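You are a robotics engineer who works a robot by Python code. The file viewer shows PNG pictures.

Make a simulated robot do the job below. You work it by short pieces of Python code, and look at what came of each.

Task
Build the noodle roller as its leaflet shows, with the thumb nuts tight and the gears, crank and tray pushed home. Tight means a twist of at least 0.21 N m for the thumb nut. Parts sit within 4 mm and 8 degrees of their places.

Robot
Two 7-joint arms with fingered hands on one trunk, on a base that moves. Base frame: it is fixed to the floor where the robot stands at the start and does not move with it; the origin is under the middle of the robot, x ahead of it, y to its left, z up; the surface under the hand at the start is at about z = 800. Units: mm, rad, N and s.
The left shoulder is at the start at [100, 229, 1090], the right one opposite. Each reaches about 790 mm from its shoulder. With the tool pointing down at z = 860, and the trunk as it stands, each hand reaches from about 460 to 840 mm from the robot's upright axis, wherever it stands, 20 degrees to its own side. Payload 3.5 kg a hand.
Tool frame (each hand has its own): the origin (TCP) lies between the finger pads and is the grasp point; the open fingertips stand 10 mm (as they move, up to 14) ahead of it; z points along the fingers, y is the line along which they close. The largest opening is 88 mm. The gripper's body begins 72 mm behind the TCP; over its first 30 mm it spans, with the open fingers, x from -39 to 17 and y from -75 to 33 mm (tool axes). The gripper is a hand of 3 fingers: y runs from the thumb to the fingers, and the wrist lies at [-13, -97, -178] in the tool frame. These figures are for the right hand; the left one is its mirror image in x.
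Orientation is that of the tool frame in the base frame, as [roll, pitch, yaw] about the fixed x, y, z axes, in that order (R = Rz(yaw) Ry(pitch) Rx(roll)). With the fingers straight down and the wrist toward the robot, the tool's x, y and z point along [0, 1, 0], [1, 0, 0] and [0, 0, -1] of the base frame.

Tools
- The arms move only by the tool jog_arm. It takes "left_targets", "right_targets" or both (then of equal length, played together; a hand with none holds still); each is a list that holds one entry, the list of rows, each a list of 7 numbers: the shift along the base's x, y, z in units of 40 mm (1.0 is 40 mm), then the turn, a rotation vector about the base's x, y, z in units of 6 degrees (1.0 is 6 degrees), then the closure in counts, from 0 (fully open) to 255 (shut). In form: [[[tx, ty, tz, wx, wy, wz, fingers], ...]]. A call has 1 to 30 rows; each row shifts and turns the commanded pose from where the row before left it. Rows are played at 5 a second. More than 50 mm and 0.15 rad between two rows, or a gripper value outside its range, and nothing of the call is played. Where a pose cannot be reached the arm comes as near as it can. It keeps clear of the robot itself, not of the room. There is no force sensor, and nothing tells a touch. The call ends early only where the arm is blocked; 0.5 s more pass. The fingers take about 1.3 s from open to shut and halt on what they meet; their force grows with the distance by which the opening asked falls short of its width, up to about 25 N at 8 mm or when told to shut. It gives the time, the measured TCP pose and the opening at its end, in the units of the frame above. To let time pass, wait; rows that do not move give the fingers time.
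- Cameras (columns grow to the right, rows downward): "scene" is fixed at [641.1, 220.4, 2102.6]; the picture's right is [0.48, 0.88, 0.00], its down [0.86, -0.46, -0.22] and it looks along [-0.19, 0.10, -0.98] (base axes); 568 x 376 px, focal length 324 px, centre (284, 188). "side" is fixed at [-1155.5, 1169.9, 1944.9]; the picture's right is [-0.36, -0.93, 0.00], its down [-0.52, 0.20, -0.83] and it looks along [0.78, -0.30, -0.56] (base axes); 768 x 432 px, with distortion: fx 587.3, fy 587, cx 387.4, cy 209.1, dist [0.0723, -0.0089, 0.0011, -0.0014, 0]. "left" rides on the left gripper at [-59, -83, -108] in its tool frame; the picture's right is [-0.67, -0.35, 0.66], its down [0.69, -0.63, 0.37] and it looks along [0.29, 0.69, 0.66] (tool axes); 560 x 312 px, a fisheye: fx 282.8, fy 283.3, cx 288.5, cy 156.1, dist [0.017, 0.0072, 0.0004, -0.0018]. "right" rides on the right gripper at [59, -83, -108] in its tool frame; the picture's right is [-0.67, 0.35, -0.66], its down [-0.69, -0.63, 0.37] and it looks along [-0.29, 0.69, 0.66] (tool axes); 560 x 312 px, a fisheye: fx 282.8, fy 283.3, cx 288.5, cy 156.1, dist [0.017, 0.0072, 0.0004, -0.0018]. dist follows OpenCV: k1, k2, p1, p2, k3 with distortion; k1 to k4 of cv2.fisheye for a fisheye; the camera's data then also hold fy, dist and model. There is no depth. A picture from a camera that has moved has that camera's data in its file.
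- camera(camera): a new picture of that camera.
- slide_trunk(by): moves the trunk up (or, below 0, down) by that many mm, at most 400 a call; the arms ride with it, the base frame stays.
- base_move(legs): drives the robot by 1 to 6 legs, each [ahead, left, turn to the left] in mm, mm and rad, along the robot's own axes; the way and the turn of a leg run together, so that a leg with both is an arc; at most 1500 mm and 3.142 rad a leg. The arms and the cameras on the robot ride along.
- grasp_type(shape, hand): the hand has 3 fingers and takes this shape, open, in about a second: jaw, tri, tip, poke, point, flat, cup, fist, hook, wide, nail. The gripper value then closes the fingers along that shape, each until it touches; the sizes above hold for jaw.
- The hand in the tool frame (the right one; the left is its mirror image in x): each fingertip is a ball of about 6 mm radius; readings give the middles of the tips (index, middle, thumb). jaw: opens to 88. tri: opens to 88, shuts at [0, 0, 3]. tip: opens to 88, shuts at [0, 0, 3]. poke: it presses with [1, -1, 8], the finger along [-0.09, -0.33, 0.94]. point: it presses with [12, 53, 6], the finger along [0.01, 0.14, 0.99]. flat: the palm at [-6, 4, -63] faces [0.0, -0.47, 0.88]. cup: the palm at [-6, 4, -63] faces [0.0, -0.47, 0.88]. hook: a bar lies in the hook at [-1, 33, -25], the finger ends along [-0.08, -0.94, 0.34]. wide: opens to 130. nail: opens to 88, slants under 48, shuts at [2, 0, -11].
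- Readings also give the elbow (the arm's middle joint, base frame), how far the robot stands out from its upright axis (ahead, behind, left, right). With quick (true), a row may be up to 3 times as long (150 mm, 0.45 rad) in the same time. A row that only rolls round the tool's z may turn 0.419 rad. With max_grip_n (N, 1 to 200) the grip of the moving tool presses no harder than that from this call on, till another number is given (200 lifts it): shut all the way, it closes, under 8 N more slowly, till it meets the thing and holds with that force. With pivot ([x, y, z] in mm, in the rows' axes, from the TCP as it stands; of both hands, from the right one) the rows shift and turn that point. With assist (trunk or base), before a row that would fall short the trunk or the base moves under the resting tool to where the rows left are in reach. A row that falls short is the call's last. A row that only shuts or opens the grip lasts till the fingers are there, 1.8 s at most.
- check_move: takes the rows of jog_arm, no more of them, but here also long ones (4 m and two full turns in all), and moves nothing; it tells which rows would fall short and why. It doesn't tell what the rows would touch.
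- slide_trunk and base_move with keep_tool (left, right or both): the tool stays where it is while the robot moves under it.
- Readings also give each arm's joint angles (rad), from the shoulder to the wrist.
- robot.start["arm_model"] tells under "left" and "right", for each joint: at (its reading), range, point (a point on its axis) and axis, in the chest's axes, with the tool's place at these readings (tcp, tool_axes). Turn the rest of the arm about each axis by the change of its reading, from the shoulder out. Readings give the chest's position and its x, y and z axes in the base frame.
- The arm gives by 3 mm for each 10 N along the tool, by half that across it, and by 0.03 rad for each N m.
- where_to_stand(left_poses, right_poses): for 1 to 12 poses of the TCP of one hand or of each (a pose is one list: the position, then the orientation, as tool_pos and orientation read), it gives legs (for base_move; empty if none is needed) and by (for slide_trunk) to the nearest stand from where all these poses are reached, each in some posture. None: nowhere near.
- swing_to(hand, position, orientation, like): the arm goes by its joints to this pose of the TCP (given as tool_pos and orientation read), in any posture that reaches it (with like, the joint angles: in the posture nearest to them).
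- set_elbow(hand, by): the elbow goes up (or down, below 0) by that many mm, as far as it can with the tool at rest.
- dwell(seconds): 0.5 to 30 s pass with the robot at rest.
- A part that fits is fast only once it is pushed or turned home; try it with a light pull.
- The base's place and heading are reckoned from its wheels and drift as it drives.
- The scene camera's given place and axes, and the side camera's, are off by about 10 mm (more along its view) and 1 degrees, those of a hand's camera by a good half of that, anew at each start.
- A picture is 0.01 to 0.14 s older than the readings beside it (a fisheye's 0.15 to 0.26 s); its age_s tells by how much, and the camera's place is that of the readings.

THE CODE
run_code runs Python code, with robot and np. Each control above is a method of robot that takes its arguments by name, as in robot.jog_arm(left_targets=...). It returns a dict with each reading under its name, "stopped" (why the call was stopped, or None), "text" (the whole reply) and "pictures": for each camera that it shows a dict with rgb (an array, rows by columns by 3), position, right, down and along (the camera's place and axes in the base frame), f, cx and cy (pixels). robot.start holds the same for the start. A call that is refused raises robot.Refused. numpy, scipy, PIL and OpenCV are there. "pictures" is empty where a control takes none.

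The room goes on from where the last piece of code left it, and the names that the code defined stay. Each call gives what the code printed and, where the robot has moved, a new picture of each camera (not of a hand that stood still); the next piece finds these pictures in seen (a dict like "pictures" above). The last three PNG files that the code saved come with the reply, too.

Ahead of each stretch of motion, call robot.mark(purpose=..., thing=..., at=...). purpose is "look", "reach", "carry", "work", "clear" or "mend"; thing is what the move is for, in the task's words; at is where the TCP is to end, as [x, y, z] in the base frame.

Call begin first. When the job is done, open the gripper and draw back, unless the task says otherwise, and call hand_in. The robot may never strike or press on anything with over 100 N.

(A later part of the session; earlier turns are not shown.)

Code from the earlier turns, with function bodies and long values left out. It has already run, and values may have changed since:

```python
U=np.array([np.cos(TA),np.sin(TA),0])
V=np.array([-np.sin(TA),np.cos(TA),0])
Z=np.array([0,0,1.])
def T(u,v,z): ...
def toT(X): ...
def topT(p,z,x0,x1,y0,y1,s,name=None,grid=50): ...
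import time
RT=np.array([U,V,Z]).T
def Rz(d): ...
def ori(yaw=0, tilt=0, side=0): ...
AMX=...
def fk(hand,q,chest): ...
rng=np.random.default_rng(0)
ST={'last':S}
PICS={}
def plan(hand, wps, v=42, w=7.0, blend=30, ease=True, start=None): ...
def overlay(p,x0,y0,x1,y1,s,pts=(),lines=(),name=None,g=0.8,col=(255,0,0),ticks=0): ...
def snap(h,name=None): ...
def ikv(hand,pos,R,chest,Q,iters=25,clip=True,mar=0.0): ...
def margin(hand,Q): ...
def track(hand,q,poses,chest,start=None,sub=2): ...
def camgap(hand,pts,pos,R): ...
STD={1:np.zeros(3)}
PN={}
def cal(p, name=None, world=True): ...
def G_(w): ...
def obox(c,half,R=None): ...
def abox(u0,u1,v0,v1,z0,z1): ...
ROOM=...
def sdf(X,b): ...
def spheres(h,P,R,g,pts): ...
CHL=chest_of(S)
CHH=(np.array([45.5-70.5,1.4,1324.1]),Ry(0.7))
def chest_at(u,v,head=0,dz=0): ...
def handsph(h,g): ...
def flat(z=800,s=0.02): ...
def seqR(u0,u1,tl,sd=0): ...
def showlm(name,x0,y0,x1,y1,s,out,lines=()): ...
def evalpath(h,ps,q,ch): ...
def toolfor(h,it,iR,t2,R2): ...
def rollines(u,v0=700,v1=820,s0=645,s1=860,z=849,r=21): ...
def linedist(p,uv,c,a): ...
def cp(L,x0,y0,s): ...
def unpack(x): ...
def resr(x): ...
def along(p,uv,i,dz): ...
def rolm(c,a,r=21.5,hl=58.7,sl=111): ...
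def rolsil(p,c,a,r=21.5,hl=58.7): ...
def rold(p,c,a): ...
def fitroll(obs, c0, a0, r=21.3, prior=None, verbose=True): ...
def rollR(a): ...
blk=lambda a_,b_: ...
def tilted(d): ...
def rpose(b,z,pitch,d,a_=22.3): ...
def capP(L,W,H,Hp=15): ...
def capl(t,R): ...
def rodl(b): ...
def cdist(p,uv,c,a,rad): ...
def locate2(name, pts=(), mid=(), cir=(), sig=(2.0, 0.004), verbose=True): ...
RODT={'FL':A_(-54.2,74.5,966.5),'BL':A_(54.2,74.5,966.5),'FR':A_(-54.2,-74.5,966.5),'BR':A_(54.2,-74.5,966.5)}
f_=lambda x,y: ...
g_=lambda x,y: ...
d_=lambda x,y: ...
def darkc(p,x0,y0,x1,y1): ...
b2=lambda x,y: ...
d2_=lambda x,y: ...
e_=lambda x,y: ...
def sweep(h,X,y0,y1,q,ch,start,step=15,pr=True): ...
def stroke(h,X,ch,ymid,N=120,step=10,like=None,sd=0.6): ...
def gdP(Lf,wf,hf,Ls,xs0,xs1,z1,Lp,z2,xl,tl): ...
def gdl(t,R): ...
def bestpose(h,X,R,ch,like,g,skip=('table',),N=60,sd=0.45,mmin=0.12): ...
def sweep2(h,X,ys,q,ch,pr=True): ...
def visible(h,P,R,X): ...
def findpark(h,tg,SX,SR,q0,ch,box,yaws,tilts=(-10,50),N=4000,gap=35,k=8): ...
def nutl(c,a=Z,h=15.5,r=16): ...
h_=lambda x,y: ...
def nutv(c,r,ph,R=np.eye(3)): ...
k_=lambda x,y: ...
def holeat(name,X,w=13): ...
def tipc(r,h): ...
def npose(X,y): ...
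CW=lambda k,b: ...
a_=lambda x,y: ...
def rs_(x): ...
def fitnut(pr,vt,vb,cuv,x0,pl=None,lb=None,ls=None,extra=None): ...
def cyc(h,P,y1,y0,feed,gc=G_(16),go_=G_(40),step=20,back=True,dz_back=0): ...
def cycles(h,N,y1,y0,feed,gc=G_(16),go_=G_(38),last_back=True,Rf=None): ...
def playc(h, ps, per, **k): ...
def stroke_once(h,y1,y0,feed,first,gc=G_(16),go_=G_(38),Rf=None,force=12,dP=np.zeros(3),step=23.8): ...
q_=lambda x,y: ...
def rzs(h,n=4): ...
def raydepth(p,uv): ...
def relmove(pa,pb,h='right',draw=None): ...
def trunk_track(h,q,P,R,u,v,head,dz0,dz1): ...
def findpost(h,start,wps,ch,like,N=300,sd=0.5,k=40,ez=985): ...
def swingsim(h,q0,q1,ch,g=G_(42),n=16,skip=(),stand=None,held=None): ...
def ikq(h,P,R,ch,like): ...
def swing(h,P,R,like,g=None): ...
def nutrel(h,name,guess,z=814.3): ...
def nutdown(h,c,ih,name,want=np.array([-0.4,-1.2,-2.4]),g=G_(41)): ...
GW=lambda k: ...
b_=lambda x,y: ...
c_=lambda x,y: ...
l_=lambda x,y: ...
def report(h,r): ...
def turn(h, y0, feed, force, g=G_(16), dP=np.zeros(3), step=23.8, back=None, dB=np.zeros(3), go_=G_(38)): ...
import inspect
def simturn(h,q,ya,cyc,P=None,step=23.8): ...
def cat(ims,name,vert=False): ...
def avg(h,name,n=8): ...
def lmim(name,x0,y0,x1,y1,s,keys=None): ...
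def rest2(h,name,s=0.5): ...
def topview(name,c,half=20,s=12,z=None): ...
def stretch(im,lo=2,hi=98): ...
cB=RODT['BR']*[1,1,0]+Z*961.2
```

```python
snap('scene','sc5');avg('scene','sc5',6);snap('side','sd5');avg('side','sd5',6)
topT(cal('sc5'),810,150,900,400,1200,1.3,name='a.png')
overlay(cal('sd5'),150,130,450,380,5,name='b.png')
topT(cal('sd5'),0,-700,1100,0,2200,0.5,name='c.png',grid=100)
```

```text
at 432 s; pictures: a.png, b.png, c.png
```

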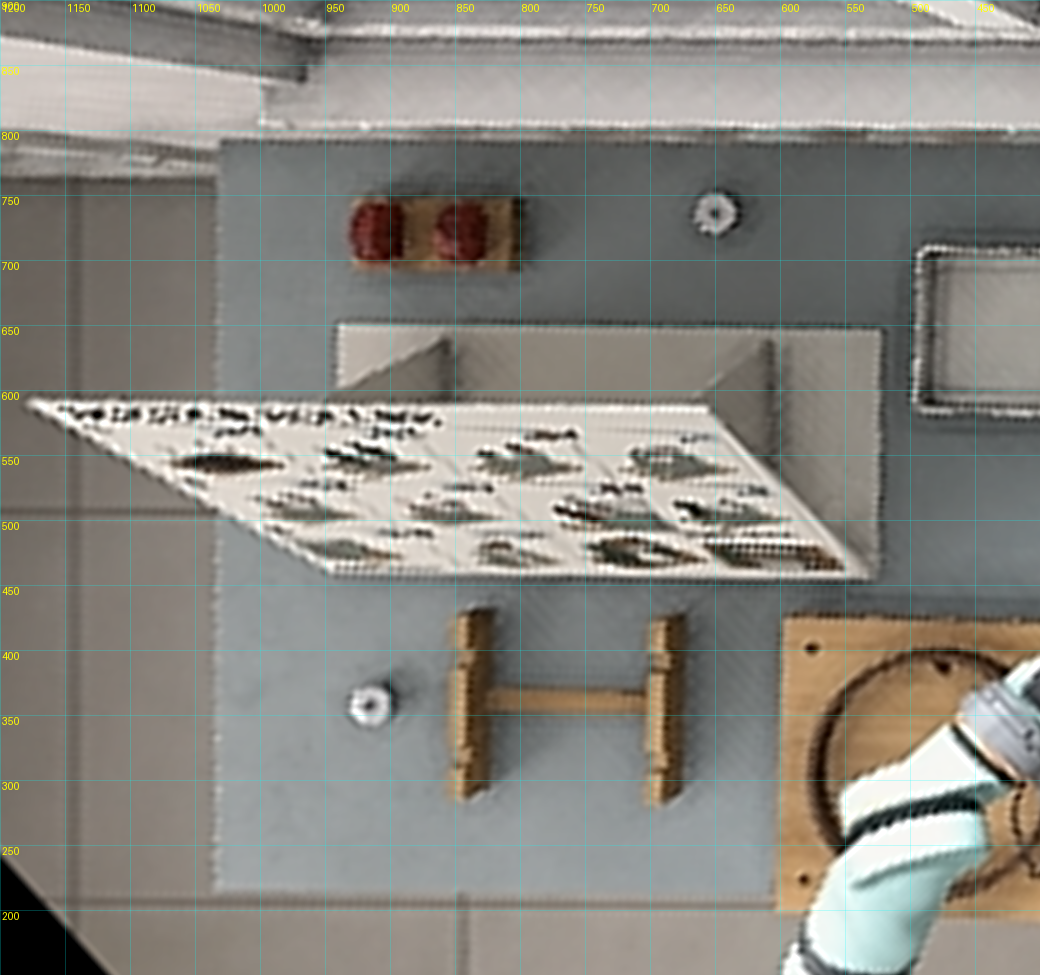

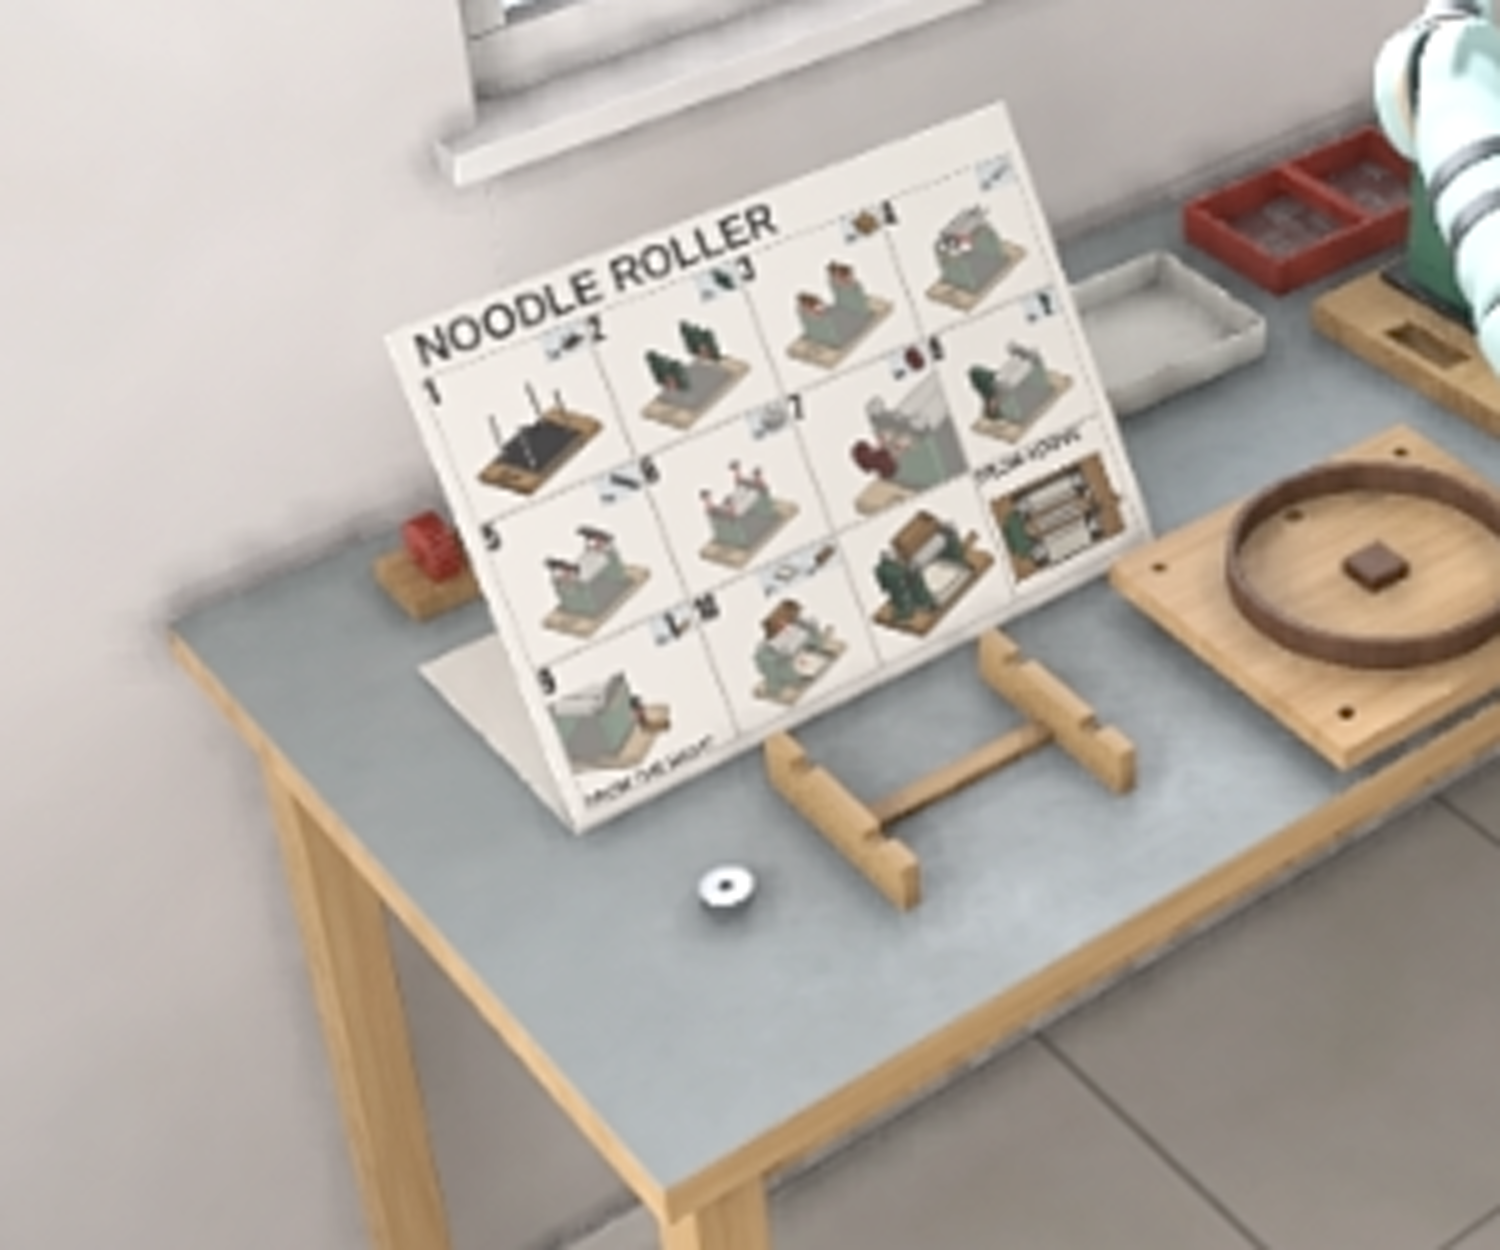

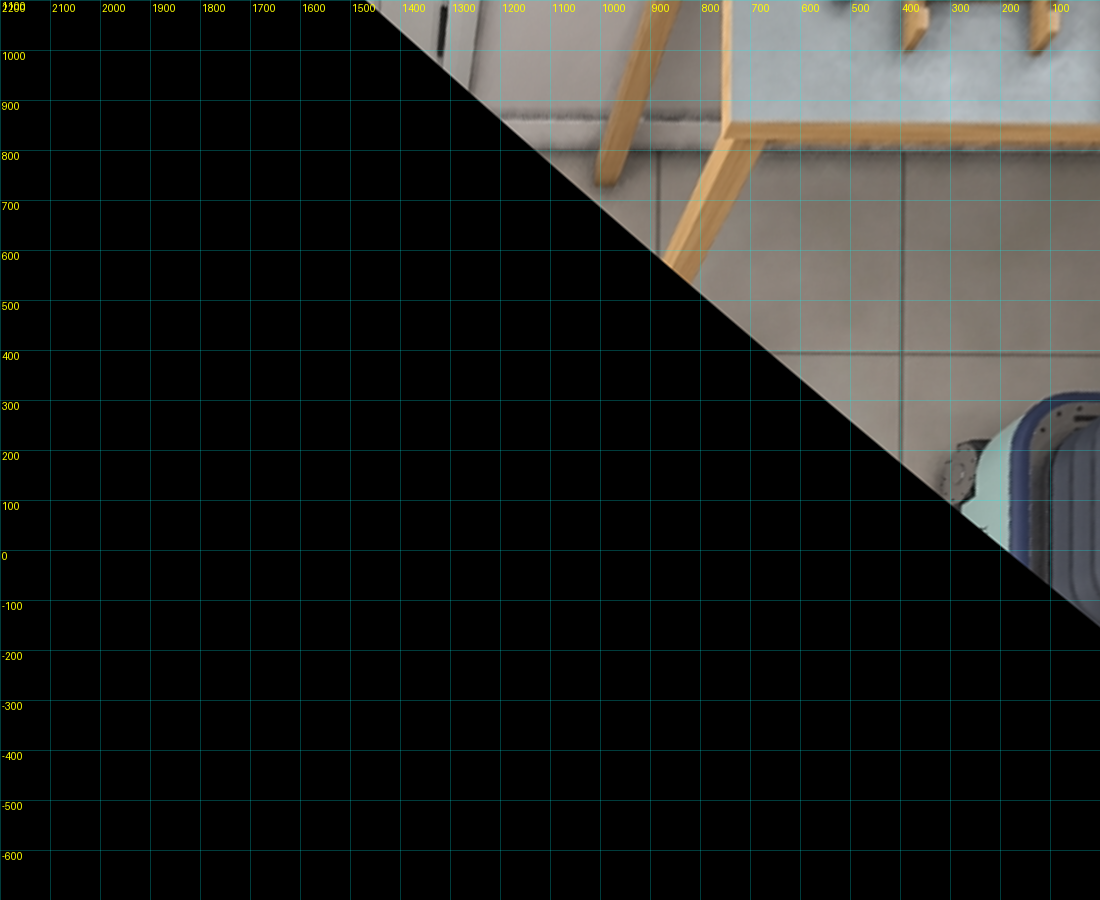

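```python
print(ROOM['leaflet'][2].T@RT)
print(CHL,CHH)
p=cal('sc5')
for v_ in(605,857):
    pass
overlay(p,330,30,460,170,8,lines=[[T(640,v_,806),T(460,v_,806),T(570,v_,1003),T(640,v_,806)] for v_ in(607,860)],name='a.png')
```

```text
[[ 0.86593955  0.01219443 -0.5       ]
 [-0.01408092  0.99990086  0.        ]
 [ 0.49995043  0.00704046  0.8660254 ]]
(array([  45.5,    1.4, 1067.1]), array([[ 0.9697,  0.    ,  0.2444],
       [ 0.    ,  1.    ,  0.    ],
       [-0.2444,  0.    ,  0.9697]])) (array([ -25. ,    1.4, 1324.1]), array([[ 0.99992537,  0.        ,  0.012217  ],
       [ 0.        ,  1.        ,  0.        ],
       [-0.012217  ,  0.        ,  0.99992537]]))
at 432 s; pictures: a.png
```

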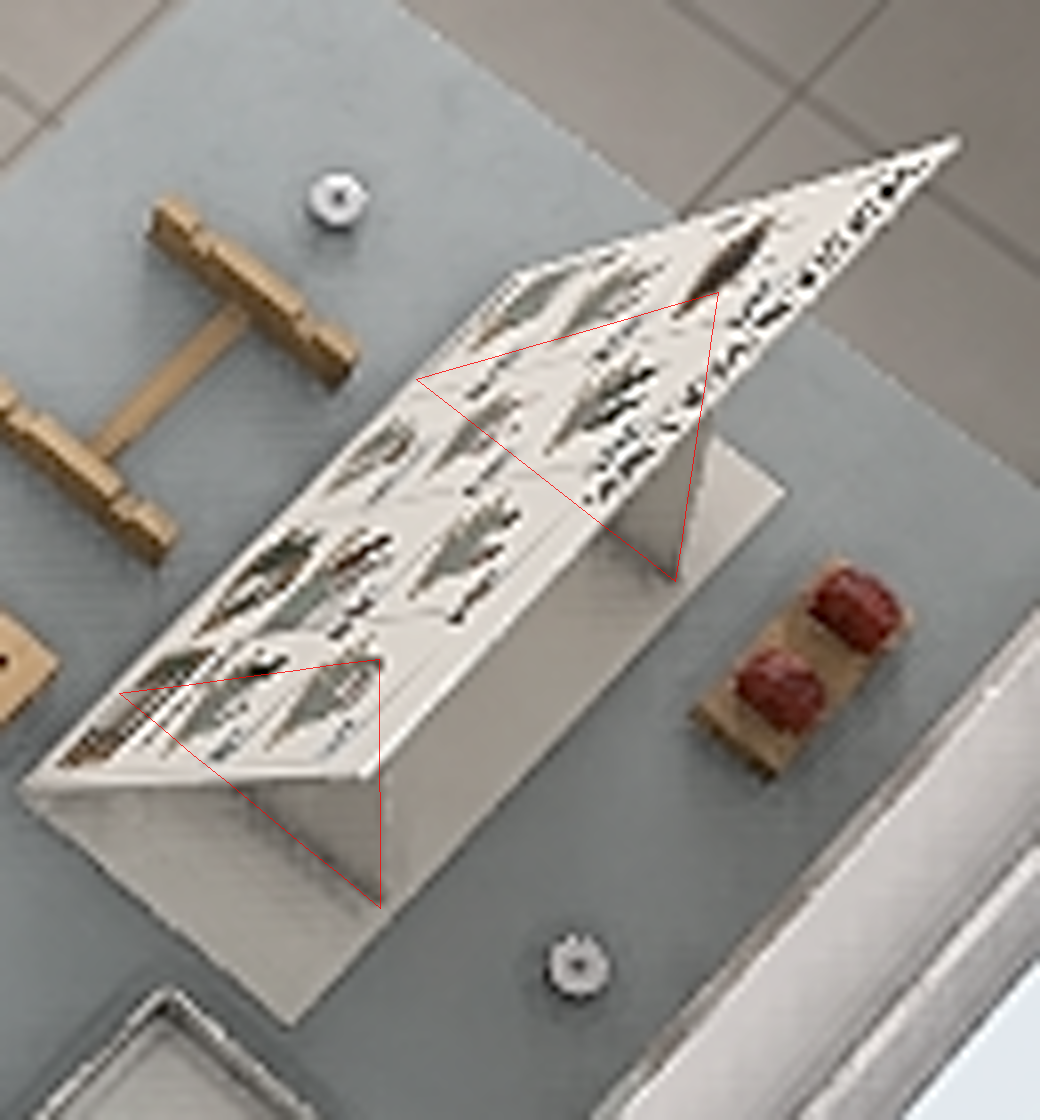

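```python
ROOM.pop('leafback',None)
e_=T(570,0,1003)-T(640,0,806);L_=np.linalg.norm(e_);e_/=L_;n_=np.cross(V,e_)
if n_@U<0:n_=-n_
for k_,v_ in(('gusR',607),('gusL',860)):
    ROOM[k_]=(T(605,v_,904.5)-n_*25,np.array([27,4,L_/2+3]),np.c_[n_,V,e_])
ROOM['leaffoot']=abox(455,650,525,945,800,807)
ROOM['gstand']=abox(693,748,800,935,800,822);ROOM['gears']=abox(697,745,825,925,820,865)
def clv(h,P,R,g,PTS,skip=('table',),extra=None):
    # vectorised clearance for many postures
    n,X,r_=handsph(h,g);X=X@R.T+P;best=(1e9,'','')
    for k,b in ROOM.items():
        if k in skip: continue
        d=sdf(X,b)-r_;j=d.argmin()
        if d[j]<best[0]: best=(d[j],k,n[j])
    A=[];rr=[];nm=[]
    for nme,a,b,ra,k in(('upper',1,3,50,5),('fore',3,4,45,2),('fore',4,5,40,6),('wrist',5,6,44,2)):
        for f in np.linspace(0,1,k): A.append(PTS[:,a]*(1-f)+PTS[:,b]*f);rr.append(ra);nm.append(nme)
    A=np.stack(A,1);rr=np.array(rr);D=np.stack([(sdf(A,b)-rr).min(1) for k,b in ROOM.items()],1)
    return best,D.min(1),np.array(list(ROOM))[D.argmin(1)]
nB=T(736.7,647,812);res_=[]
t0=time.time()
for h in('left','right'):
  r_=AMX[h]['rng']
  for (u_,hd) in((-35,0),(-75,20),(-95,40),(-75,-20)):
    for v_ in((50,150,250,350) if h=='left' else (400,500,600,700,800)):
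      for dz in(-100,0,100):
        ch=chest_at(u_,v_,hd,dz)
        sh=fk(h,AMX[h]['q0'],ch)[2][1]
        for yaw in(0,20,40,60,80):
          for side in(-25,0,25):
            R=ori(yaw,0,side);w_=nB+R@np.array([-13*(1 if h=='right' else -1),-97,-178])
            if np.linalg.norm(w_-sh)>720: continue
            Q=rng.uniform(r_[:,0]+.2,r_[:,1]-.2,(24,7));Q,e,pts=ikv(h,nB,R,ch,Q,20);m=margin(h,Q)[0];ok=(e<0.5)&(m>0.1)
            if not ok.any(): continue
            b,D,K=clv(h,nB,R,G_(41),pts[ok]);i=D.argmax();res_.append((round(min(b[0],D[i])),h,u_,v_,hd,dz,yaw,side,round(b[0]),b[1:],round(D[i]),K[i],Q[ok][i].round(2)))
print(time.time()-t0,len(res_))
for o in sorted(res_,key=lambda a:-a[0])[:15]: print(o)
```

```text
31.223024368286133 325
(18, 'right', -75, 500, 20, -100, 20, 25, 18, ('wall', 'fing'), 27, np.str_('leaflet'), array([ 1.72,  0.6 , -0.85,  0.57,  1.68, -1.11,  0.68]))
(18, 'right', -75, 600, 20, -100, 20, 25, 18, ('wall', 'fing'), 28, np.str_('leaflet'), array([ 1.58,  0.91, -0.89,  0.91,  1.82, -1.12,  0.7 ]))
(18, 'right', -95, 400, 40, -100, 20, 25, 18, ('wall', 'fing'), 34, np.str_('ring'), array([ 1.49,  0.94, -0.64,  0.8 ,  1.53, -1.17,  0.89]))
(18, 'right', -95, 500, 40, -100, 20, 25, 18, ('wall', 'fing'), 29, np.str_('leaflet'), array([ 1.74,  1.38, -1.55,  1.1 ,  2.13, -0.75,  0.72]))
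(18, 'right', -95, 500, 40, -100, 60, 0, 18, ('gusR', 'cam'), 22, np.str_('leaflet'), array([ 1.44,  1.1 , -0.63,  0.82,  1.85, -1.4 , -0.01]))
(18, 'right', -95, 600, 40, -100, 20, 25, 18, ('wall', 'fing'), 29, np.str_('leaflet'), array([ 0.99,  1.41, -0.42,  1.18,  1.89, -1.13,  0.72]))
(16, 'right', -95, 500, 40, 0, 20, 25, 18, ('wall', 'fing'), 16, np.str_('leaflet'), array([ 1.45,  1.09, -1.49,  0.77,  2.28, -0.62,  0.42]))
(15, 'left', -75, 250, -20, -100, 40, 25, 15, ('wall', 'knuck'), 16, np.str_('leaflet'), array([ 1.71,  0.66,  1.47,  0.54, -1.29, -1.38,  0.57]))
(15, 'right', -75, 700, 20, -100, 20, 25, 18, ('wall', 'fing'), 15, np.str_('leaflet'), array([ 1.48,  1.13, -0.9 ,  1.  ,  2.02, -1.11,  0.54]))
(15, 'right', -95, 600, 40, -100, 60, 0, 18, ('gusR', 'cam'), 15, np.str_('leaflet'), array([ 1.18,  1.27, -0.39,  0.98,  1.95, -1.48, -0.06]))
(15, 'right', -95, 600, 40, 0, 20, 25, 18, ('wall', 'fing'), 15, np.str_('leaflet'), array([ 0.9 ,  1.11, -0.37,  0.93,  1.71, -1.03,  0.5 ]))
(11, 'right', -95, 400, 40, -100, 0, 25, 22, ('wall', 'fing'), 11, np.str_('leaflet'), array([ 1.43,  0.92, -0.6 ,  0.99,  1.19, -1.32,  1.5 ]))
(11, 'right', -95, 500, 40, -100, 40, 25, 11, ('wall', 'palm'), 32, np.str_('wall'), array([ 1.73,  1.23, -1.57,  0.73, -0.96,  1.05,  2.62]))
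(11, 'right', -95, 600, 40, -100, 40, 25, 11, ('wall', 'palm'), 32, np.str_('wall'), array([ 1.31,  1.39, -0.84,  0.84,  2.44, -1.27,  0.12]))
(10, 'left', -75, 250, -20, -100, 20, 25, 19, ('wall', 'fing'), 10, np.str_('leaflet'), array([ 1.62,  0.52,  1.38,  0.93, -0.86, -1.3 , -0.07]))
at 432 s; pictures: none, as the robot has not moved
```

```python
res_=[];t0=time.time();h='left';r_=AMX[h]['rng']
for (u_,v_,hd) in((480,1300,-90),(440,1300,-90),(400,1300,-90),(400,1340,-70),(330,1340,-70),(300,1340,-55),(440,1380,-90)):
  for dz in(0,120,250):
    ch=chest_at(u_,v_,hd,dz);sh=fk(h,AMX[h]['q0'],ch)[2][1]
    for yaw in(-110,-90,-70):
        R=ori(yaw,0,0);Q=rng.uniform(r_[:,0]+.2,r_[:,1]-.2,(60,7));Q,e,pts=ikv(h,nB,R,ch,Q,20);m=margin(h,Q)[0];ok=(e<0.5)&(m>0.15)&(camgap(h,pts,nB,R)>55)
        if not ok.any(): continue
        b,D,K=clv(h,nB,R,G_(41),pts[ok]);i=D.argmax();res_.append((round(min(b[0],D[i])),u_,v_,hd,dz,yaw,round(b[0]),b[1:],round(D[i]),str(K[i]),Q[ok][i].round(2),toT(pts[ok][i][3]).round(0),toT(sh).round(0)))
print(time.time()-t0,len(res_))
for o in sorted(res_,key=lambda a:-a[0])[:25]: print(o)
```

```text
2.8119871616363525 23
(24, 480, 1300, -90, 120, -70, 35, ('wall', 'palm'), 24, 'sill', array([ 1.  , -0.23,  0.92,  1.1 , -0.34, -1.14,  0.3 ]), array([ 631., 1017.,  999.]), array([ 710., 1235., 1220.]))
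(24, 440, 1300, -90, 120, -70, 35, ('wall', 'palm'), 24, 'sill', array([ 0.94, -0.1 ,  0.78,  1.09, -0.17, -1.2 ,  0.32]), array([ 629., 1016.,  987.]), array([ 670., 1235., 1220.]))
(24, 400, 1300, -90, 120, -70, 35, ('wall', 'palm'), 24, 'sill', array([ 0.83,  0.12,  0.47,  1.05,  0.13, -1.27,  0.48]), array([ 653., 1023.,  975.]), array([ 630., 1235., 1220.]))
(24, 400, 1340, -70, 0, -70, 35, ('wall', 'palm'), 24, 'sill', array([ 1.66, -0.1 ,  1.23,  0.43, -0.73, -1.06,  0.37]), array([ 658., 1023., 1012.]), array([ 651., 1323., 1090.]))
(22, 440, 1380, -90, 0, -70, 35, ('wall', 'palm'), 22, 'gusL', array([ 1.35, -0.01,  0.94,  1.03,  2.09,  1.42,  2.68]), array([ 623., 1009.,  934.]), array([ 670., 1278., 1090.]))
(0, 480, 1300, -90, 0, -90, 22, ('wall', 'palm'), 0, 'sill', array([ 1.2 , -0.25,  0.93,  1.55,  0.1 , -1.75, -0.02]), array([610., 974., 890.]), array([ 710., 1198., 1090.]))
(0, 480, 1300, -90, 120, -90, 22, ('wall', 'palm'), 0, 'sill', array([ 1.1 , -0.23,  1.19,  1.11, -0.15, -1.17, -0.31]), array([ 628., 1003., 1017.]), array([ 710., 1235., 1220.]))
(0, 440, 1300, -90, 0, -70, 35, ('wall', 'palm'), 0, 'gusL', array([ 1.04, -0.07,  0.62,  1.53,  0.14, -1.8 ,  0.51]), array([626., 982., 858.]), array([ 670., 1198., 1090.]))
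(0, 440, 1300, -90, 120, -90, 22, ('wall', 'palm'), 0, 'sill', array([ 1.04, -0.12,  1.09,  1.08, -0.02, -1.22, -0.28]), array([ 622., 1001., 1006.]), array([ 670., 1235., 1220.]))
(0, 400, 1300, -90, 0, -90, 22, ('wall', 'palm'), 0, 'sill', array([ 1.07,  0.04,  0.78,  1.48,  0.43, -1.87,  0.1 ]), array([618., 968., 868.]), array([ 630., 1198., 1090.]))
(0, 400, 1300, -90, 120, -90, 22, ('wall', 'palm'), 0, 'sill', array([ 0.96,  0.03,  0.9 ,  1.02,  0.18, -1.27, -0.2 ]), array([ 628., 1004.,  994.]), array([ 630., 1235., 1220.]))
(0, 400, 1340, -70, 0, -90, 22, ('wall', 'palm'), 0, 'sill', array([ 1.73, -0.01,  1.65,  0.32, -0.82, -1.  , -0.17]), array([ 686., 1022., 1028.]), array([ 651., 1323., 1090.]))
(0, 440, 1380, -90, 0, -90, 22, ('wall', 'palm'), 0, 'sill', array([ 1.46, -0.01,  1.24,  1.02, -0.18, -1.41, -0.19]), array([619., 998., 959.]), array([ 670., 1278., 1090.]))
(-2, 440, 1300, -90, 0, -90, 22, ('wall', 'palm'), -2, 'gusL', array([ 1.14, -0.11,  0.86,  1.52,  0.26, -1.82,  0.03]), array([611., 969., 877.]), array([ 670., 1198., 1090.]))
(-3, 480, 1300, -90, 0, -70, 35, ('wall', 'palm'), -3, 'gears', array([ 1.04, -0.14,  0.57,  1.54,  2.09,  1.8 ,  2.59]), array([643., 988., 859.]), array([ 710., 1198., 1090.]))
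(-6, 400, 1300, -90, 0, -70, 35, ('wall', 'palm'), -6, 'gears', array([0.98, 0.09, 0.54, 1.5 , 2.3 , 1.84, 2.56]), array([636., 982., 852.]), array([ 630., 1198., 1090.]))
(-21, 480, 1300, -90, 0, -110, 7, ('wall', 'palm'), -21, 'wall', array([ 1.39, -0.24,  1.26,  1.48,  0.16, -1.85, -0.47]), array([603., 950., 930.]), array([ 710., 1198., 1090.]))
(-21, 480, 1300, -90, 120, -110, 7, ('wall', 'palm'), -21, 'wall', array([ 1.35, -0.15,  1.71,  1.02, -0.22, -1.23, -0.91]), array([ 635.,  968., 1068.]), array([ 710., 1235., 1220.]))
(-21, 440, 1300, -90, 0, -110, 7, ('wall', 'palm'), -21, 'wall', array([ 1.42, -0.15,  1.34,  1.44,  0.17, -1.88, -0.54]), array([585., 937., 938.]), array([ 670., 1198., 1090.]))
(-21, 440, 1300, -90, 120, -110, 7, ('wall', 'palm'), -21, 'wall', array([ 1.45, -0.02,  2.01,  0.96, -0.41, -1.16, -1.1 ]), array([ 624.,  949., 1096.]), array([ 670., 1235., 1220.]))
(-21, 400, 1300, -90, 0, -110, 7, ('wall', 'palm'), -21, 'wall', array([ 1.33, -0.02,  1.23,  1.38,  0.33, -1.95, -0.46]), array([587., 934., 922.]), array([ 630., 1198., 1090.]))
(-21, 400, 1300, -90, 120, -110, 7, ('wall', 'palm'), -21, 'wall', array([ 1.09,  0.08,  1.17,  0.87,  0.24, -1.38, -0.67]), array([ 639.,  981., 1024.]), array([ 630., 1235., 1220.]))
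(-21, 440, 1380, -90, 0, -110, 7, ('wall', 'palm'), -21, 'wall', array([ 1.85,  0.17,  2.21,  0.87, -0.82, -1.18, -0.94]), array([ 639.,  972., 1062.]), array([ 670., 1278., 1090.]))
at 432 s; pictures: none, as the robot has not moved
```

```python
def rrect(c,hx,hy,r,z,head=0):
    o=[]
    for k,(sx,sy) in enumerate(((1,1),(-1,1),(-1,-1),(1,-1))):
        for a in np.radians(np.linspace(0,90,6)+90*k): o.append([sx*(hx-r)+r*np.cos(a),sy*(hy-r)+r*np.sin(a),z])
    o.append(o[0]);return np.array(o)@(RT@Rz(head)).T+c
c0=T(-34,129.3,0)
L=[rrect(c0,200,200,80,z) for z in(300,800,1100)]+[rrect(c0,240,240,80,150)]
overlay(cal('sd5'),450,100,768,432,3,lines=L,name='a.png')
overlay(cal('sc5'),40,0,300,220,4,lines=L,name='b.png')
overlay(cal('s0side'),450,100,768,432,3,name='c.png')
```

```text
at 432 s; pictures: a.png, b.png, c.png
```

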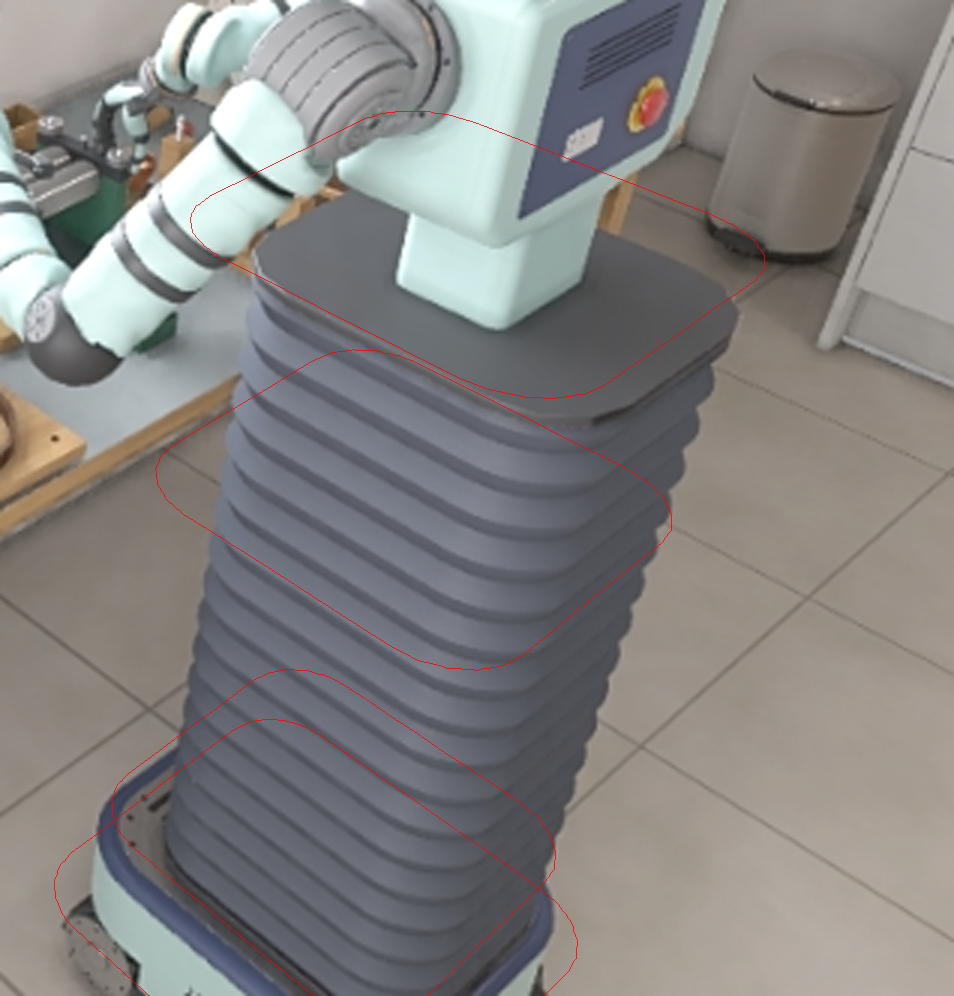

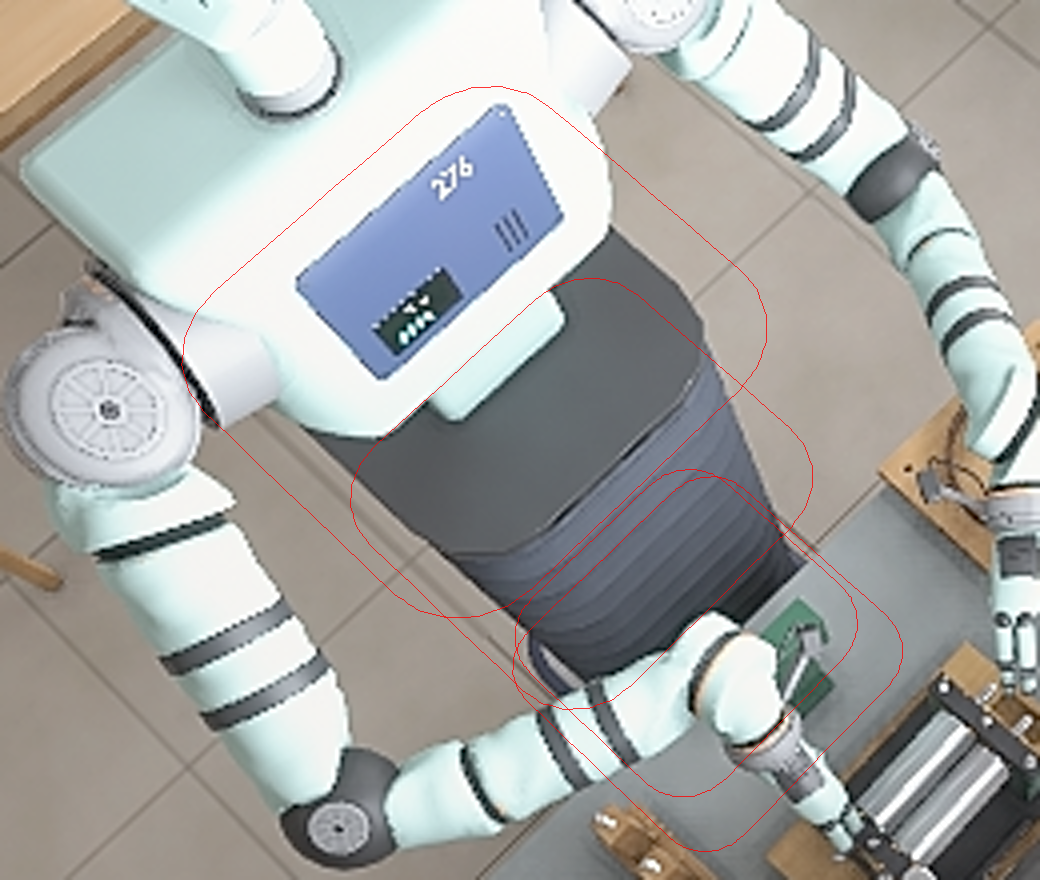

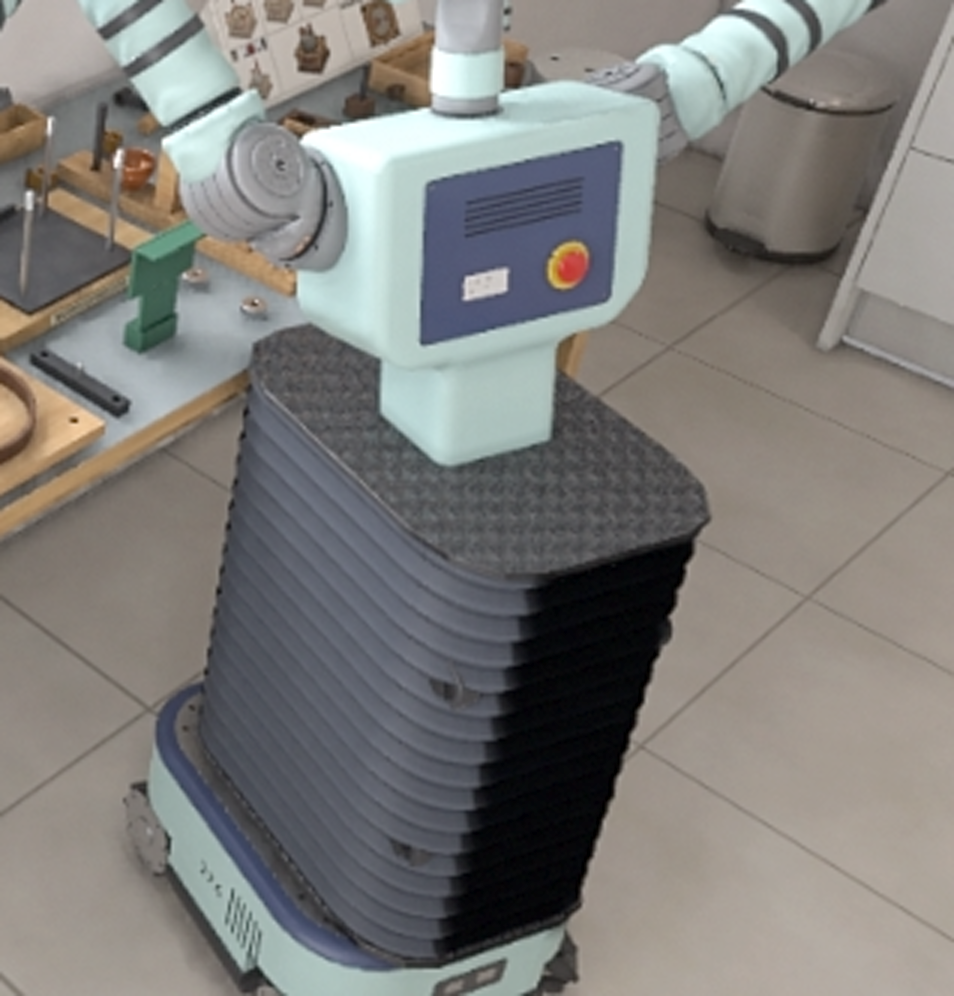

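```python
def search(h,X,stands,yaws,sides,tilts=(0,),g=G_(41),N=40,mm=0.13,skip=('table',)):
    out=[];r_=AMX[h]['rng']
    for (u_,v_,hd,dz) in stands:
        ch=chest_at(u_,v_,hd,dz);sh=fk(h,AMX[h]['q0'],ch)[2][1]
        for yaw in yaws:
          for side in sides:
           for tl in tilts:
            R=ori(yaw,tl,side);w_=X+R@np.array([-13*(1 if h=='right' else -1),-97,-178])
            if np.linalg.norm(w_-sh)>680: continue
            Q=rng.uniform(r_[:,0]+.2,r_[:,1]-.2,(N,7));Q,e,pts=ikv(h,X,R,ch,Q,18);m=margin(h,Q)[0];ok=(e<0.5)&(m>mm)&(camgap(h,pts,X,R)>55)&(Q[:,3]>0.45)
            if not ok.any(): continue
            b,D,K=clv(h,X,R,g,pts[ok],skip);i=D.argmax();out.append((round(min(b[0]+8,D[i])),(u_,v_,hd,dz),(yaw,tl,side),round(b[0]),b[1:],round(D[i]),str(K[i]),Q[ok][i].round(2),toT(pts[ok][i][3]).round(0)))
    return sorted(out,key=lambda a:-a[0])
t0=time.time()
o1=search('right',nB,[(-75,v_,hd,dz) for v_ in(450,520,590) for hd in(30,45,60) for dz in(-60,0)],(10,30,50,65),(0,12,25))
print(time.time()-t0)
for o in o1[:14]: print(o)
o2=search('left',nB,[(u_,v_,hd,dz) for u_,v_,hd in((480,1300,-90),(420,1300,-90),(380,1320,-70),(300,1320,-55)) for dz in(60,120)],(-70,-60,-50,-40),(-12,0,12))
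for o in o2[:10]: print(o)
```

```text
6.879226446151733
(31, (-75, 450, 45, -60), (65, 0, 0), 23, ('gusR', 'cam'), 33, 'leaflet', array([ 1.3 ,  1.07, -0.58,  0.83, -2.07,  1.33,  2.32]), array([477., 385., 959.]))
(31, (-75, 450, 60, -60), (65, 0, 0), 23, ('gusR', 'cam'), 33, 'sill', array([ 0.73,  1.51, -0.35,  1.08,  2.07, -1.17, -0.1 ]), array([485., 372., 984.]))
(30, (-75, 520, 45, -60), (65, 0, 0), 23, ('gusR', 'cam'), 30, 'leaflet', array([ 1.06,  1.13, -0.22,  1.  ,  1.77, -1.49, -0.06]), array([470., 403., 931.]))
(29, (-75, 520, 60, -60), (65, 0, 0), 23, ('gusR', 'cam'), 29, 'ring', array([ 0.43,  1.27,  0.4 ,  1.15, -2.23,  1.56,  2.18]), array([468., 413., 916.]))
(28, (-75, 450, 45, -60), (10, 0, 25), 20, ('wall', 'fing'), 30, 'leaflet', array([ 1.04,  1.14, -0.42,  1.23,  1.33, -1.2 ,  1.29]), array([468., 332., 926.]))
(28, (-75, 450, 45, -60), (50, 0, 12), 20, ('wall', 'palm'), 33, 'sill', array([ 1.46,  1.2 , -1.11,  0.83, -1.53,  1.07,  2.67]), array([481., 371., 997.]))
(28, (-75, 450, 60, -60), (10, 0, 25), 20, ('wall', 'fing'), 29, 'leaflet', array([ 0.35,  1.38,  0.13,  1.4 ,  1.42, -1.13,  1.29]), array([468., 330., 938.]))
(28, (-75, 450, 60, -60), (50, 0, 12), 20, ('wall', 'palm'), 33, 'sill', array([ 1.13,  1.68, -1.12,  1.08, -1.12,  0.88,  2.64]), array([ 484.,  375., 1037.]))
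(28, (-75, 450, 60, 0), (50, 0, 12), 20, ('wall', 'palm'), 33, 'sill', array([ 0.72,  1.34, -0.37,  0.92, -1.71,  1.07,  2.62]), array([ 476.,  380., 1005.]))
(28, (-75, 520, 45, -60), (50, 0, 12), 20, ('wall', 'palm'), 33, 'sill', array([ 1.03,  1.1 , -0.13,  0.97,  1.75, -1.49,  0.22]), array([468., 403., 923.]))
(28, (-75, 520, 60, -60), (50, 0, 12), 20, ('wall', 'palm'), 33, 'sill', array([ 0.27,  1.56,  0.05,  1.11, -1.56,  1.15,  2.58]), array([469., 388., 986.]))
(28, (-75, 520, 60, 0), (50, 0, 12), 20, ('wall', 'palm'), 29, 'leaflet', array([ 0.41,  1.32,  0.04,  1.  , -1.83,  1.2 ,  2.51]), array([462., 401., 988.]))
(28, (-75, 590, 45, -60), (50, 0, 12), 20, ('wall', 'palm'), 30, 'leaflet', array([ 0.89,  1.38, -0.37,  1.04, -1.77,  1.29,  2.49]), array([460., 406., 962.]))
(27, (-75, 450, 45, -60), (30, 0, 12), 20, ('wall', 'fing'), 27, 'leaflet', array([ 1.21,  1.16, -0.63,  1.07,  1.56, -1.2 ,  0.78]), array([476., 353., 956.]))
(38, (420, 1300, -90, 120), (-60, 0, 0), 34, ('wall', 'palm'), 38, 'sill', array([ 0.82,  0.16,  0.25,  1.04,  0.11, -1.35,  0.88]), array([ 680., 1024.,  975.]))
(37, (420, 1300, -90, 120), (-50, 0, 0), 29, ('wall', 'fing'), 45, 'gusL', array([ 0.86,  0.11,  0.32,  0.99, -0.04, -1.39,  1.07]), array([ 663., 1016.,  981.]))
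(34, (420, 1300, -90, 120), (-50, 0, 12), 31, ('gusR', 'cam'), 34, 'leaflet', array([ 0.97,  0.26, -0.09,  0.78,  0.17, -1.54,  1.31]), array([ 687.,  990., 1014.]))
(34, (420, 1300, -90, 120), (-40, 0, 0), 26, ('wall', 'fing'), 39, 'sill', array([ 0.89,  0.31, -0.13,  0.91,  0.29, -1.56,  1.55]), array([ 706., 1004., 1000.]))
(31, (420, 1300, -90, 60), (-50, 0, 12), 31, ('gusR', 'cam'), 31, 'gears', array([ 0.96,  0.37, -0.17,  1.11,  0.46, -1.9 ,  1.43]), array([717., 983., 944.]))
(30, (480, 1300, -90, 120), (-60, 0, 0), 34, ('wall', 'palm'), 30, 'wall', array([ 0.9 , -0.11,  0.55,  1.06, -0.25, -1.29,  0.77]), array([ 664., 1022.,  982.]))
(30, (480, 1300, -90, 120), (-60, 0, 12), 39, ('wall', 'fing'), 30, 'wall', array([ 0.97, -0.07,  0.44,  0.89, -0.37, -1.37,  0.9 ]), array([ 667., 1006.,  999.]))
(30, (480, 1300, -90, 120), (-50, 0, 0), 29, ('wall', 'fing'), 30, 'wall', array([ 0.96, -0.15,  0.63,  0.99, -0.43, -1.3 ,  0.97]), array([ 651., 1015.,  994.]))
(30, (480, 1300, -90, 120), (-50, 0, 12), 31, ('gusR', 'cam'), 30, 'wall', array([ 1.02,  0.03,  0.22,  0.74, -0.21, -1.52,  1.26]), array([ 686.,  990., 1014.]))
(30, (480, 1300, -90, 120), (-40, 0, 0), 26, ('wall', 'fing'), 30, 'wall', array([ 0.94,  0.  ,  0.29,  0.89, -0.2 , -1.5 ,  1.41]), array([ 685., 1006.,  995.]))
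at 432 s; pictures: none, as the robot has not moved
```

```python
def armcl(h,P,R,g,pts,skip=(),held=None):
    nm,X,r_=spheres(h,P,R,g,pts)
    if held is not None: X=np.vstack([X,held@R.T+P]);r_=np.r_[r_,np.zeros(len(held))];nm=nm+['held']*len(held)
    o={}
    for k,b in ROOM.items():
        if k in skip: continue
        d=sdf(X,b)-r_;j=d.argmin();o[k]=(round(float(d[j])),nm[j])
    return o
class Seq:
    # chain of simulated steps for one arm, from stand s=(u,v,head,dz)
    def __init__(o,h,q,s,g=G_(40)):
        o.h=h;o.q=np.array(q,float);o.s=np.array(s,float);o.g=g;o.P,o.R=fk(h,o.q,chest_at(*s))[:2];o.log=[]
    def _note(o,name,recs,skip,verbose):
        best={};M=(9,0);E=0;cg=999
        for i,(q,P,R,g,pts,e) in enumerate(recs):
            for k,v in armcl(o.h,P,R,g,pts,skip).items():
                if k not in best or v[0]<best[k][0]: best[k]=v+(i,)
            m,j=margin(o.h,q);M=min(M,(round(float(m),2),int(j)));E=max(E,e);cg=min(cg,camgap(o.h,pts,P,R))
        b=sorted(best.items(),key=lambda a:a[1][0])[:3];o.log.append((name,M,E,cg,b));o.pts=pts
        if verbose: print(o.h,name,'n',len(recs),'marg',M,'err %.1f cg %.0f'%(E,cg),b,'q',o.q.round(2),'elb',toT(pts[3]).round(0),'tcp',toT(o.P).round(0))
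    def jog(o,wps,skip=(),verbose=True,**k):
        ps=plan(o.h,wps,start=[o.P,o.R,o.g],**k);tr=track(o.h,o.q,ps,chest_at(*o.s));o.q=tr[-1][0];o.P,o.R,o.g=ps[-1]
        o._note('jog',[(t[0],p[0],p[1],p[2],t[1],t[2]) for t,p in zip(tr,ps)],skip,verbose);return o
    def move(o,s1,keep,n=14,skip=(),verbose=True):
        s0=o.s.copy();s1=np.array(s1,float);recs=[];th=np.radians(s1[2]-s0[2]);D=s1[:2]-s0[:2]
        for f in np.linspace(0,1,n+1)[1:]:
            s=s0*(1-f)+s1*f
            if abs(th)>1e-3:
                z=(D[0]+1j*D[1])*(np.exp(1j*th*f)-1)/(np.exp(1j*th)-1);s[:2]=s0[:2]+[z.real,z.imag]
            ch=chest_at(*s)
            if keep: Q,e,pts=ikv(o.h,o.P,o.R,ch,o.q[None],8,False);o.q=Q[0];pts=pts[0];e=e[0]
            else: o.P,o.R,pts,_=fk(o.h,o.q,ch);e=0
            recs.append((o.q.copy(),o.P,o.R,o.g,pts,e))
        o.s=s1;o._note('move',recs,skip,verbose);return o
    def worst(o): return min(l[1][0] for l in o.log),max(l[2] for l in o.log),min(l[3] for l in o.log),min((l[4][0][1][0],l[4][0][0],l[4][0][1][1]) for l in o.log)
r=ST['last'];s3=(-34,129.3,-0.14,250)
for s4 in[(-55,480,55,0),(-55,460,60,0),(-55,520,60,0),(-60,460,50,0)]:
    print(s4)
    a=Seq('right',r['right_joint angles'],s3)
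    a.jog([(T(440,50,1000),ori(-12),None),(T(490,130,1040),ori(10),None)],skip=('nutFR','rod-54-74','capR'))
    a.move(s4[:3]+(250,),True).move(s4,True)
    a.jog([(T(620,330,1000),ori(45),None),(T(720,480,890),ori(60,0,6),None),(T(736.7,647,845),ori(60,0,6),None),(nB,ori(60,0,6),None)],skip=('table',))
```

```text
(-55, 480, 55, 0)
right jog n 6 marg (0.76, 4) err 0.0 cg 100 [('pinR', (19, 'fing', 0)), ('rollF2', (27, 'fing', 0)), ('frameR', (31, 'fing', 0))] q [ 1.09  0.42 -1.09  1.52  1.04 -1.55  1.55] elb [ 270. -157. 1214.] tcp [ 490.  130. 1040.]
right move n 14 marg (-0.72, 7) err 0.1 cg 100 [('rollF2', (87, 'thumb', 0)), ('rollR2', (87, 'fing', 0)), ('rod5474', (89, 'fing', 0))] q [ 0.45  2.27 -2.11  1.97 -1.18 -0.63  3.72] elb [ 328.  173. 1487.] tcp [ 490.  130. 1040.]
right move n 14 marg (-1.88, 7) err 0.0 cg 97 [('rollF2', (87, 'thumb', 0)), ('rollR2', (87, 'fing', 0)), ('rod5474', (89, 'fing', 0))] q [ 0.27  2.82 -2.13  1.81 -1.87 -1.2   4.88] elb [ 286.  338. 1335.] tcp [ 490.  130. 1040.]
right jog n 17 marg (-2.25, 7) err 0.0 cg 98 [('leaflet', (-28, 'fore', 16)), ('sill', (18, 'wrist', 14)), ('wall', (26, 'palm', 15))] q [-1.29  2.67  0.14  0.78 -2.06 -0.89  5.23] elb [ 466.  484. 1115.] tcp [737. 647. 812.]
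(-55, 460, 60, 0)
right jog n 6 marg (0.76, 4) err 0.0 cg 100 [('pinR', (19, 'fing', 0)), ('rollF2', (27, 'fing', 0)), ('frameR', (31, 'fing', 0))] q [ 1.09  0.42 -1.09  1.52  1.04 -1.55  1.55] elb [ 270. -157. 1214.] tcp [ 490.  130. 1040.]
right move n 14 marg (-0.79, 7) err 0.1 cg 100 [('rollF2', (87, 'thumb', 0)), ('rollR2', (87, 'fing', 0)), ('rod5474', (89, 'fing', 0))] q [ 0.31  2.25 -2.13  2.01 -1.08 -0.81  3.79] elb [ 362.  197. 1486.] tcp [ 490.  130. 1040.]
right move n 14 marg (-1.85, 7) err 0.0 cg 96 [('rollF2', (87, 'thumb', 0)), ('rollR2', (87, 'fing', 0)), ('rod5474', (89, 'fing', 0))] q [ 0.21  2.77 -2.26  1.82 -1.74 -1.31  4.85] elb [ 311.  351. 1330.] tcp [ 490.  130. 1040.]
right jog n 17 marg (-2.2, 7) err 0.0 cg 97 [('leaflet', (-29, 'fore', 16)), ('sill', (18, 'wrist', 14)), ('wall', (26, 'palm', 15))] q [-1.26  2.59  0.07  0.85 -2.   -0.87  5.17] elb [ 469.  488. 1123.] tcp [737. 647. 812.]
(-55, 520, 60, 0)
right jog n 6 marg (0.76, 4) err 0.0 cg 100 [('pinR', (19, 'fing', 0)), ('rollF2', (27, 'fing', 0)), ('frameR', (31, 'fing', 0))] q [ 1.09  0.42 -1.09  1.52  1.04 -1.55  1.55] elb [ 270. -157. 1214.] tcp [ 490.  130. 1040.]
right move n 14 marg (-1.05, 7) err 0.0 cg 100 [('rollF2', (87, 'thumb', 0)), ('rollR2', (87, 'fing', 0)), ('rod5474', (89, 'fing', 0))] q [ 0.38  2.15 -2.37  1.81 -1.19 -0.98  4.06] elb [ 373.  249. 1463.] tcp [ 490.  130. 1040.]
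right move n 14 marg (-1.9, 7) err 0.0 cg 92 [('rollF2', (87, 'thumb', 0)), ('rollR2', (87, 'fing', 0)), ('rod5474', (89, 'fing', 0))] q [ 0.35  2.61 -2.48  1.57 -1.64 -1.48  4.9 ] elb [ 334.  367. 1304.] tcp [ 490.  130. 1040.]
right jog n 17 marg (-2.13, 7) err 0.0 cg 93 [('leaflet', (-30, 'fore', 16)), ('sill', (18, 'wrist', 14)), ('wall', (26, 'palm', 15))] q [-1.19  2.4   0.17  0.98 -2.2  -0.82  5.09] elb [ 477.  496. 1140.] tcp [737. 647. 812.]
(-60, 460, 50, 0)
right jog n 6 marg (0.76, 4) err 0.0 cg 100 [('pinR', (19, 'fing', 0)), ('rollF2', (27, 'fing', 0)), ('frameR', (31, 'fing', 0))] q [ 1.09  0.42 -1.09  1.52  1.04 -1.55  1.55] elb [ 270. -157. 1214.] tcp [ 490.  130. 1040.]
right move n 14 marg (-0.37, 7) err 0.1 cg 100 [('rollF2', (87, 'thumb', 0)), ('rollR2', (87, 'fing', 0)), ('rod5474', (89, 'fing', 0))] q [ 0.54  2.28 -1.95  2.03 -0.99 -0.41  3.37] elb [ 295.  120. 1486.] tcp [ 490.  130. 1040.]
right move n 14 marg (-1.94, 7) err 0.1 cg 99 [('rollF2', (87, 'thumb', 0)), ('rollR2', (87, 'fing', 0)), ('rod5474', (89, 'fing', 0))] q [ 0.27  2.93 -1.88  1.92 -2.02 -1.02  4.94] elb [ 248.  310. 1346.] tcp [ 490.  130. 1040.]
right jog n 17 marg (-2.58, 7) err 0.1 cg 97 [('leaflet', (-20, 'fore', 16)), ('sill', (18, 'wrist', 14)), ('wall', (26, 'palm', 15))] q [-1.56  2.89  0.18  0.24 -2.02 -1.1   5.58] elb [ 447.  459. 1040.] tcp [737. 647. 812.]
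at 432 s; pictures: none, as the robot has not moved
```

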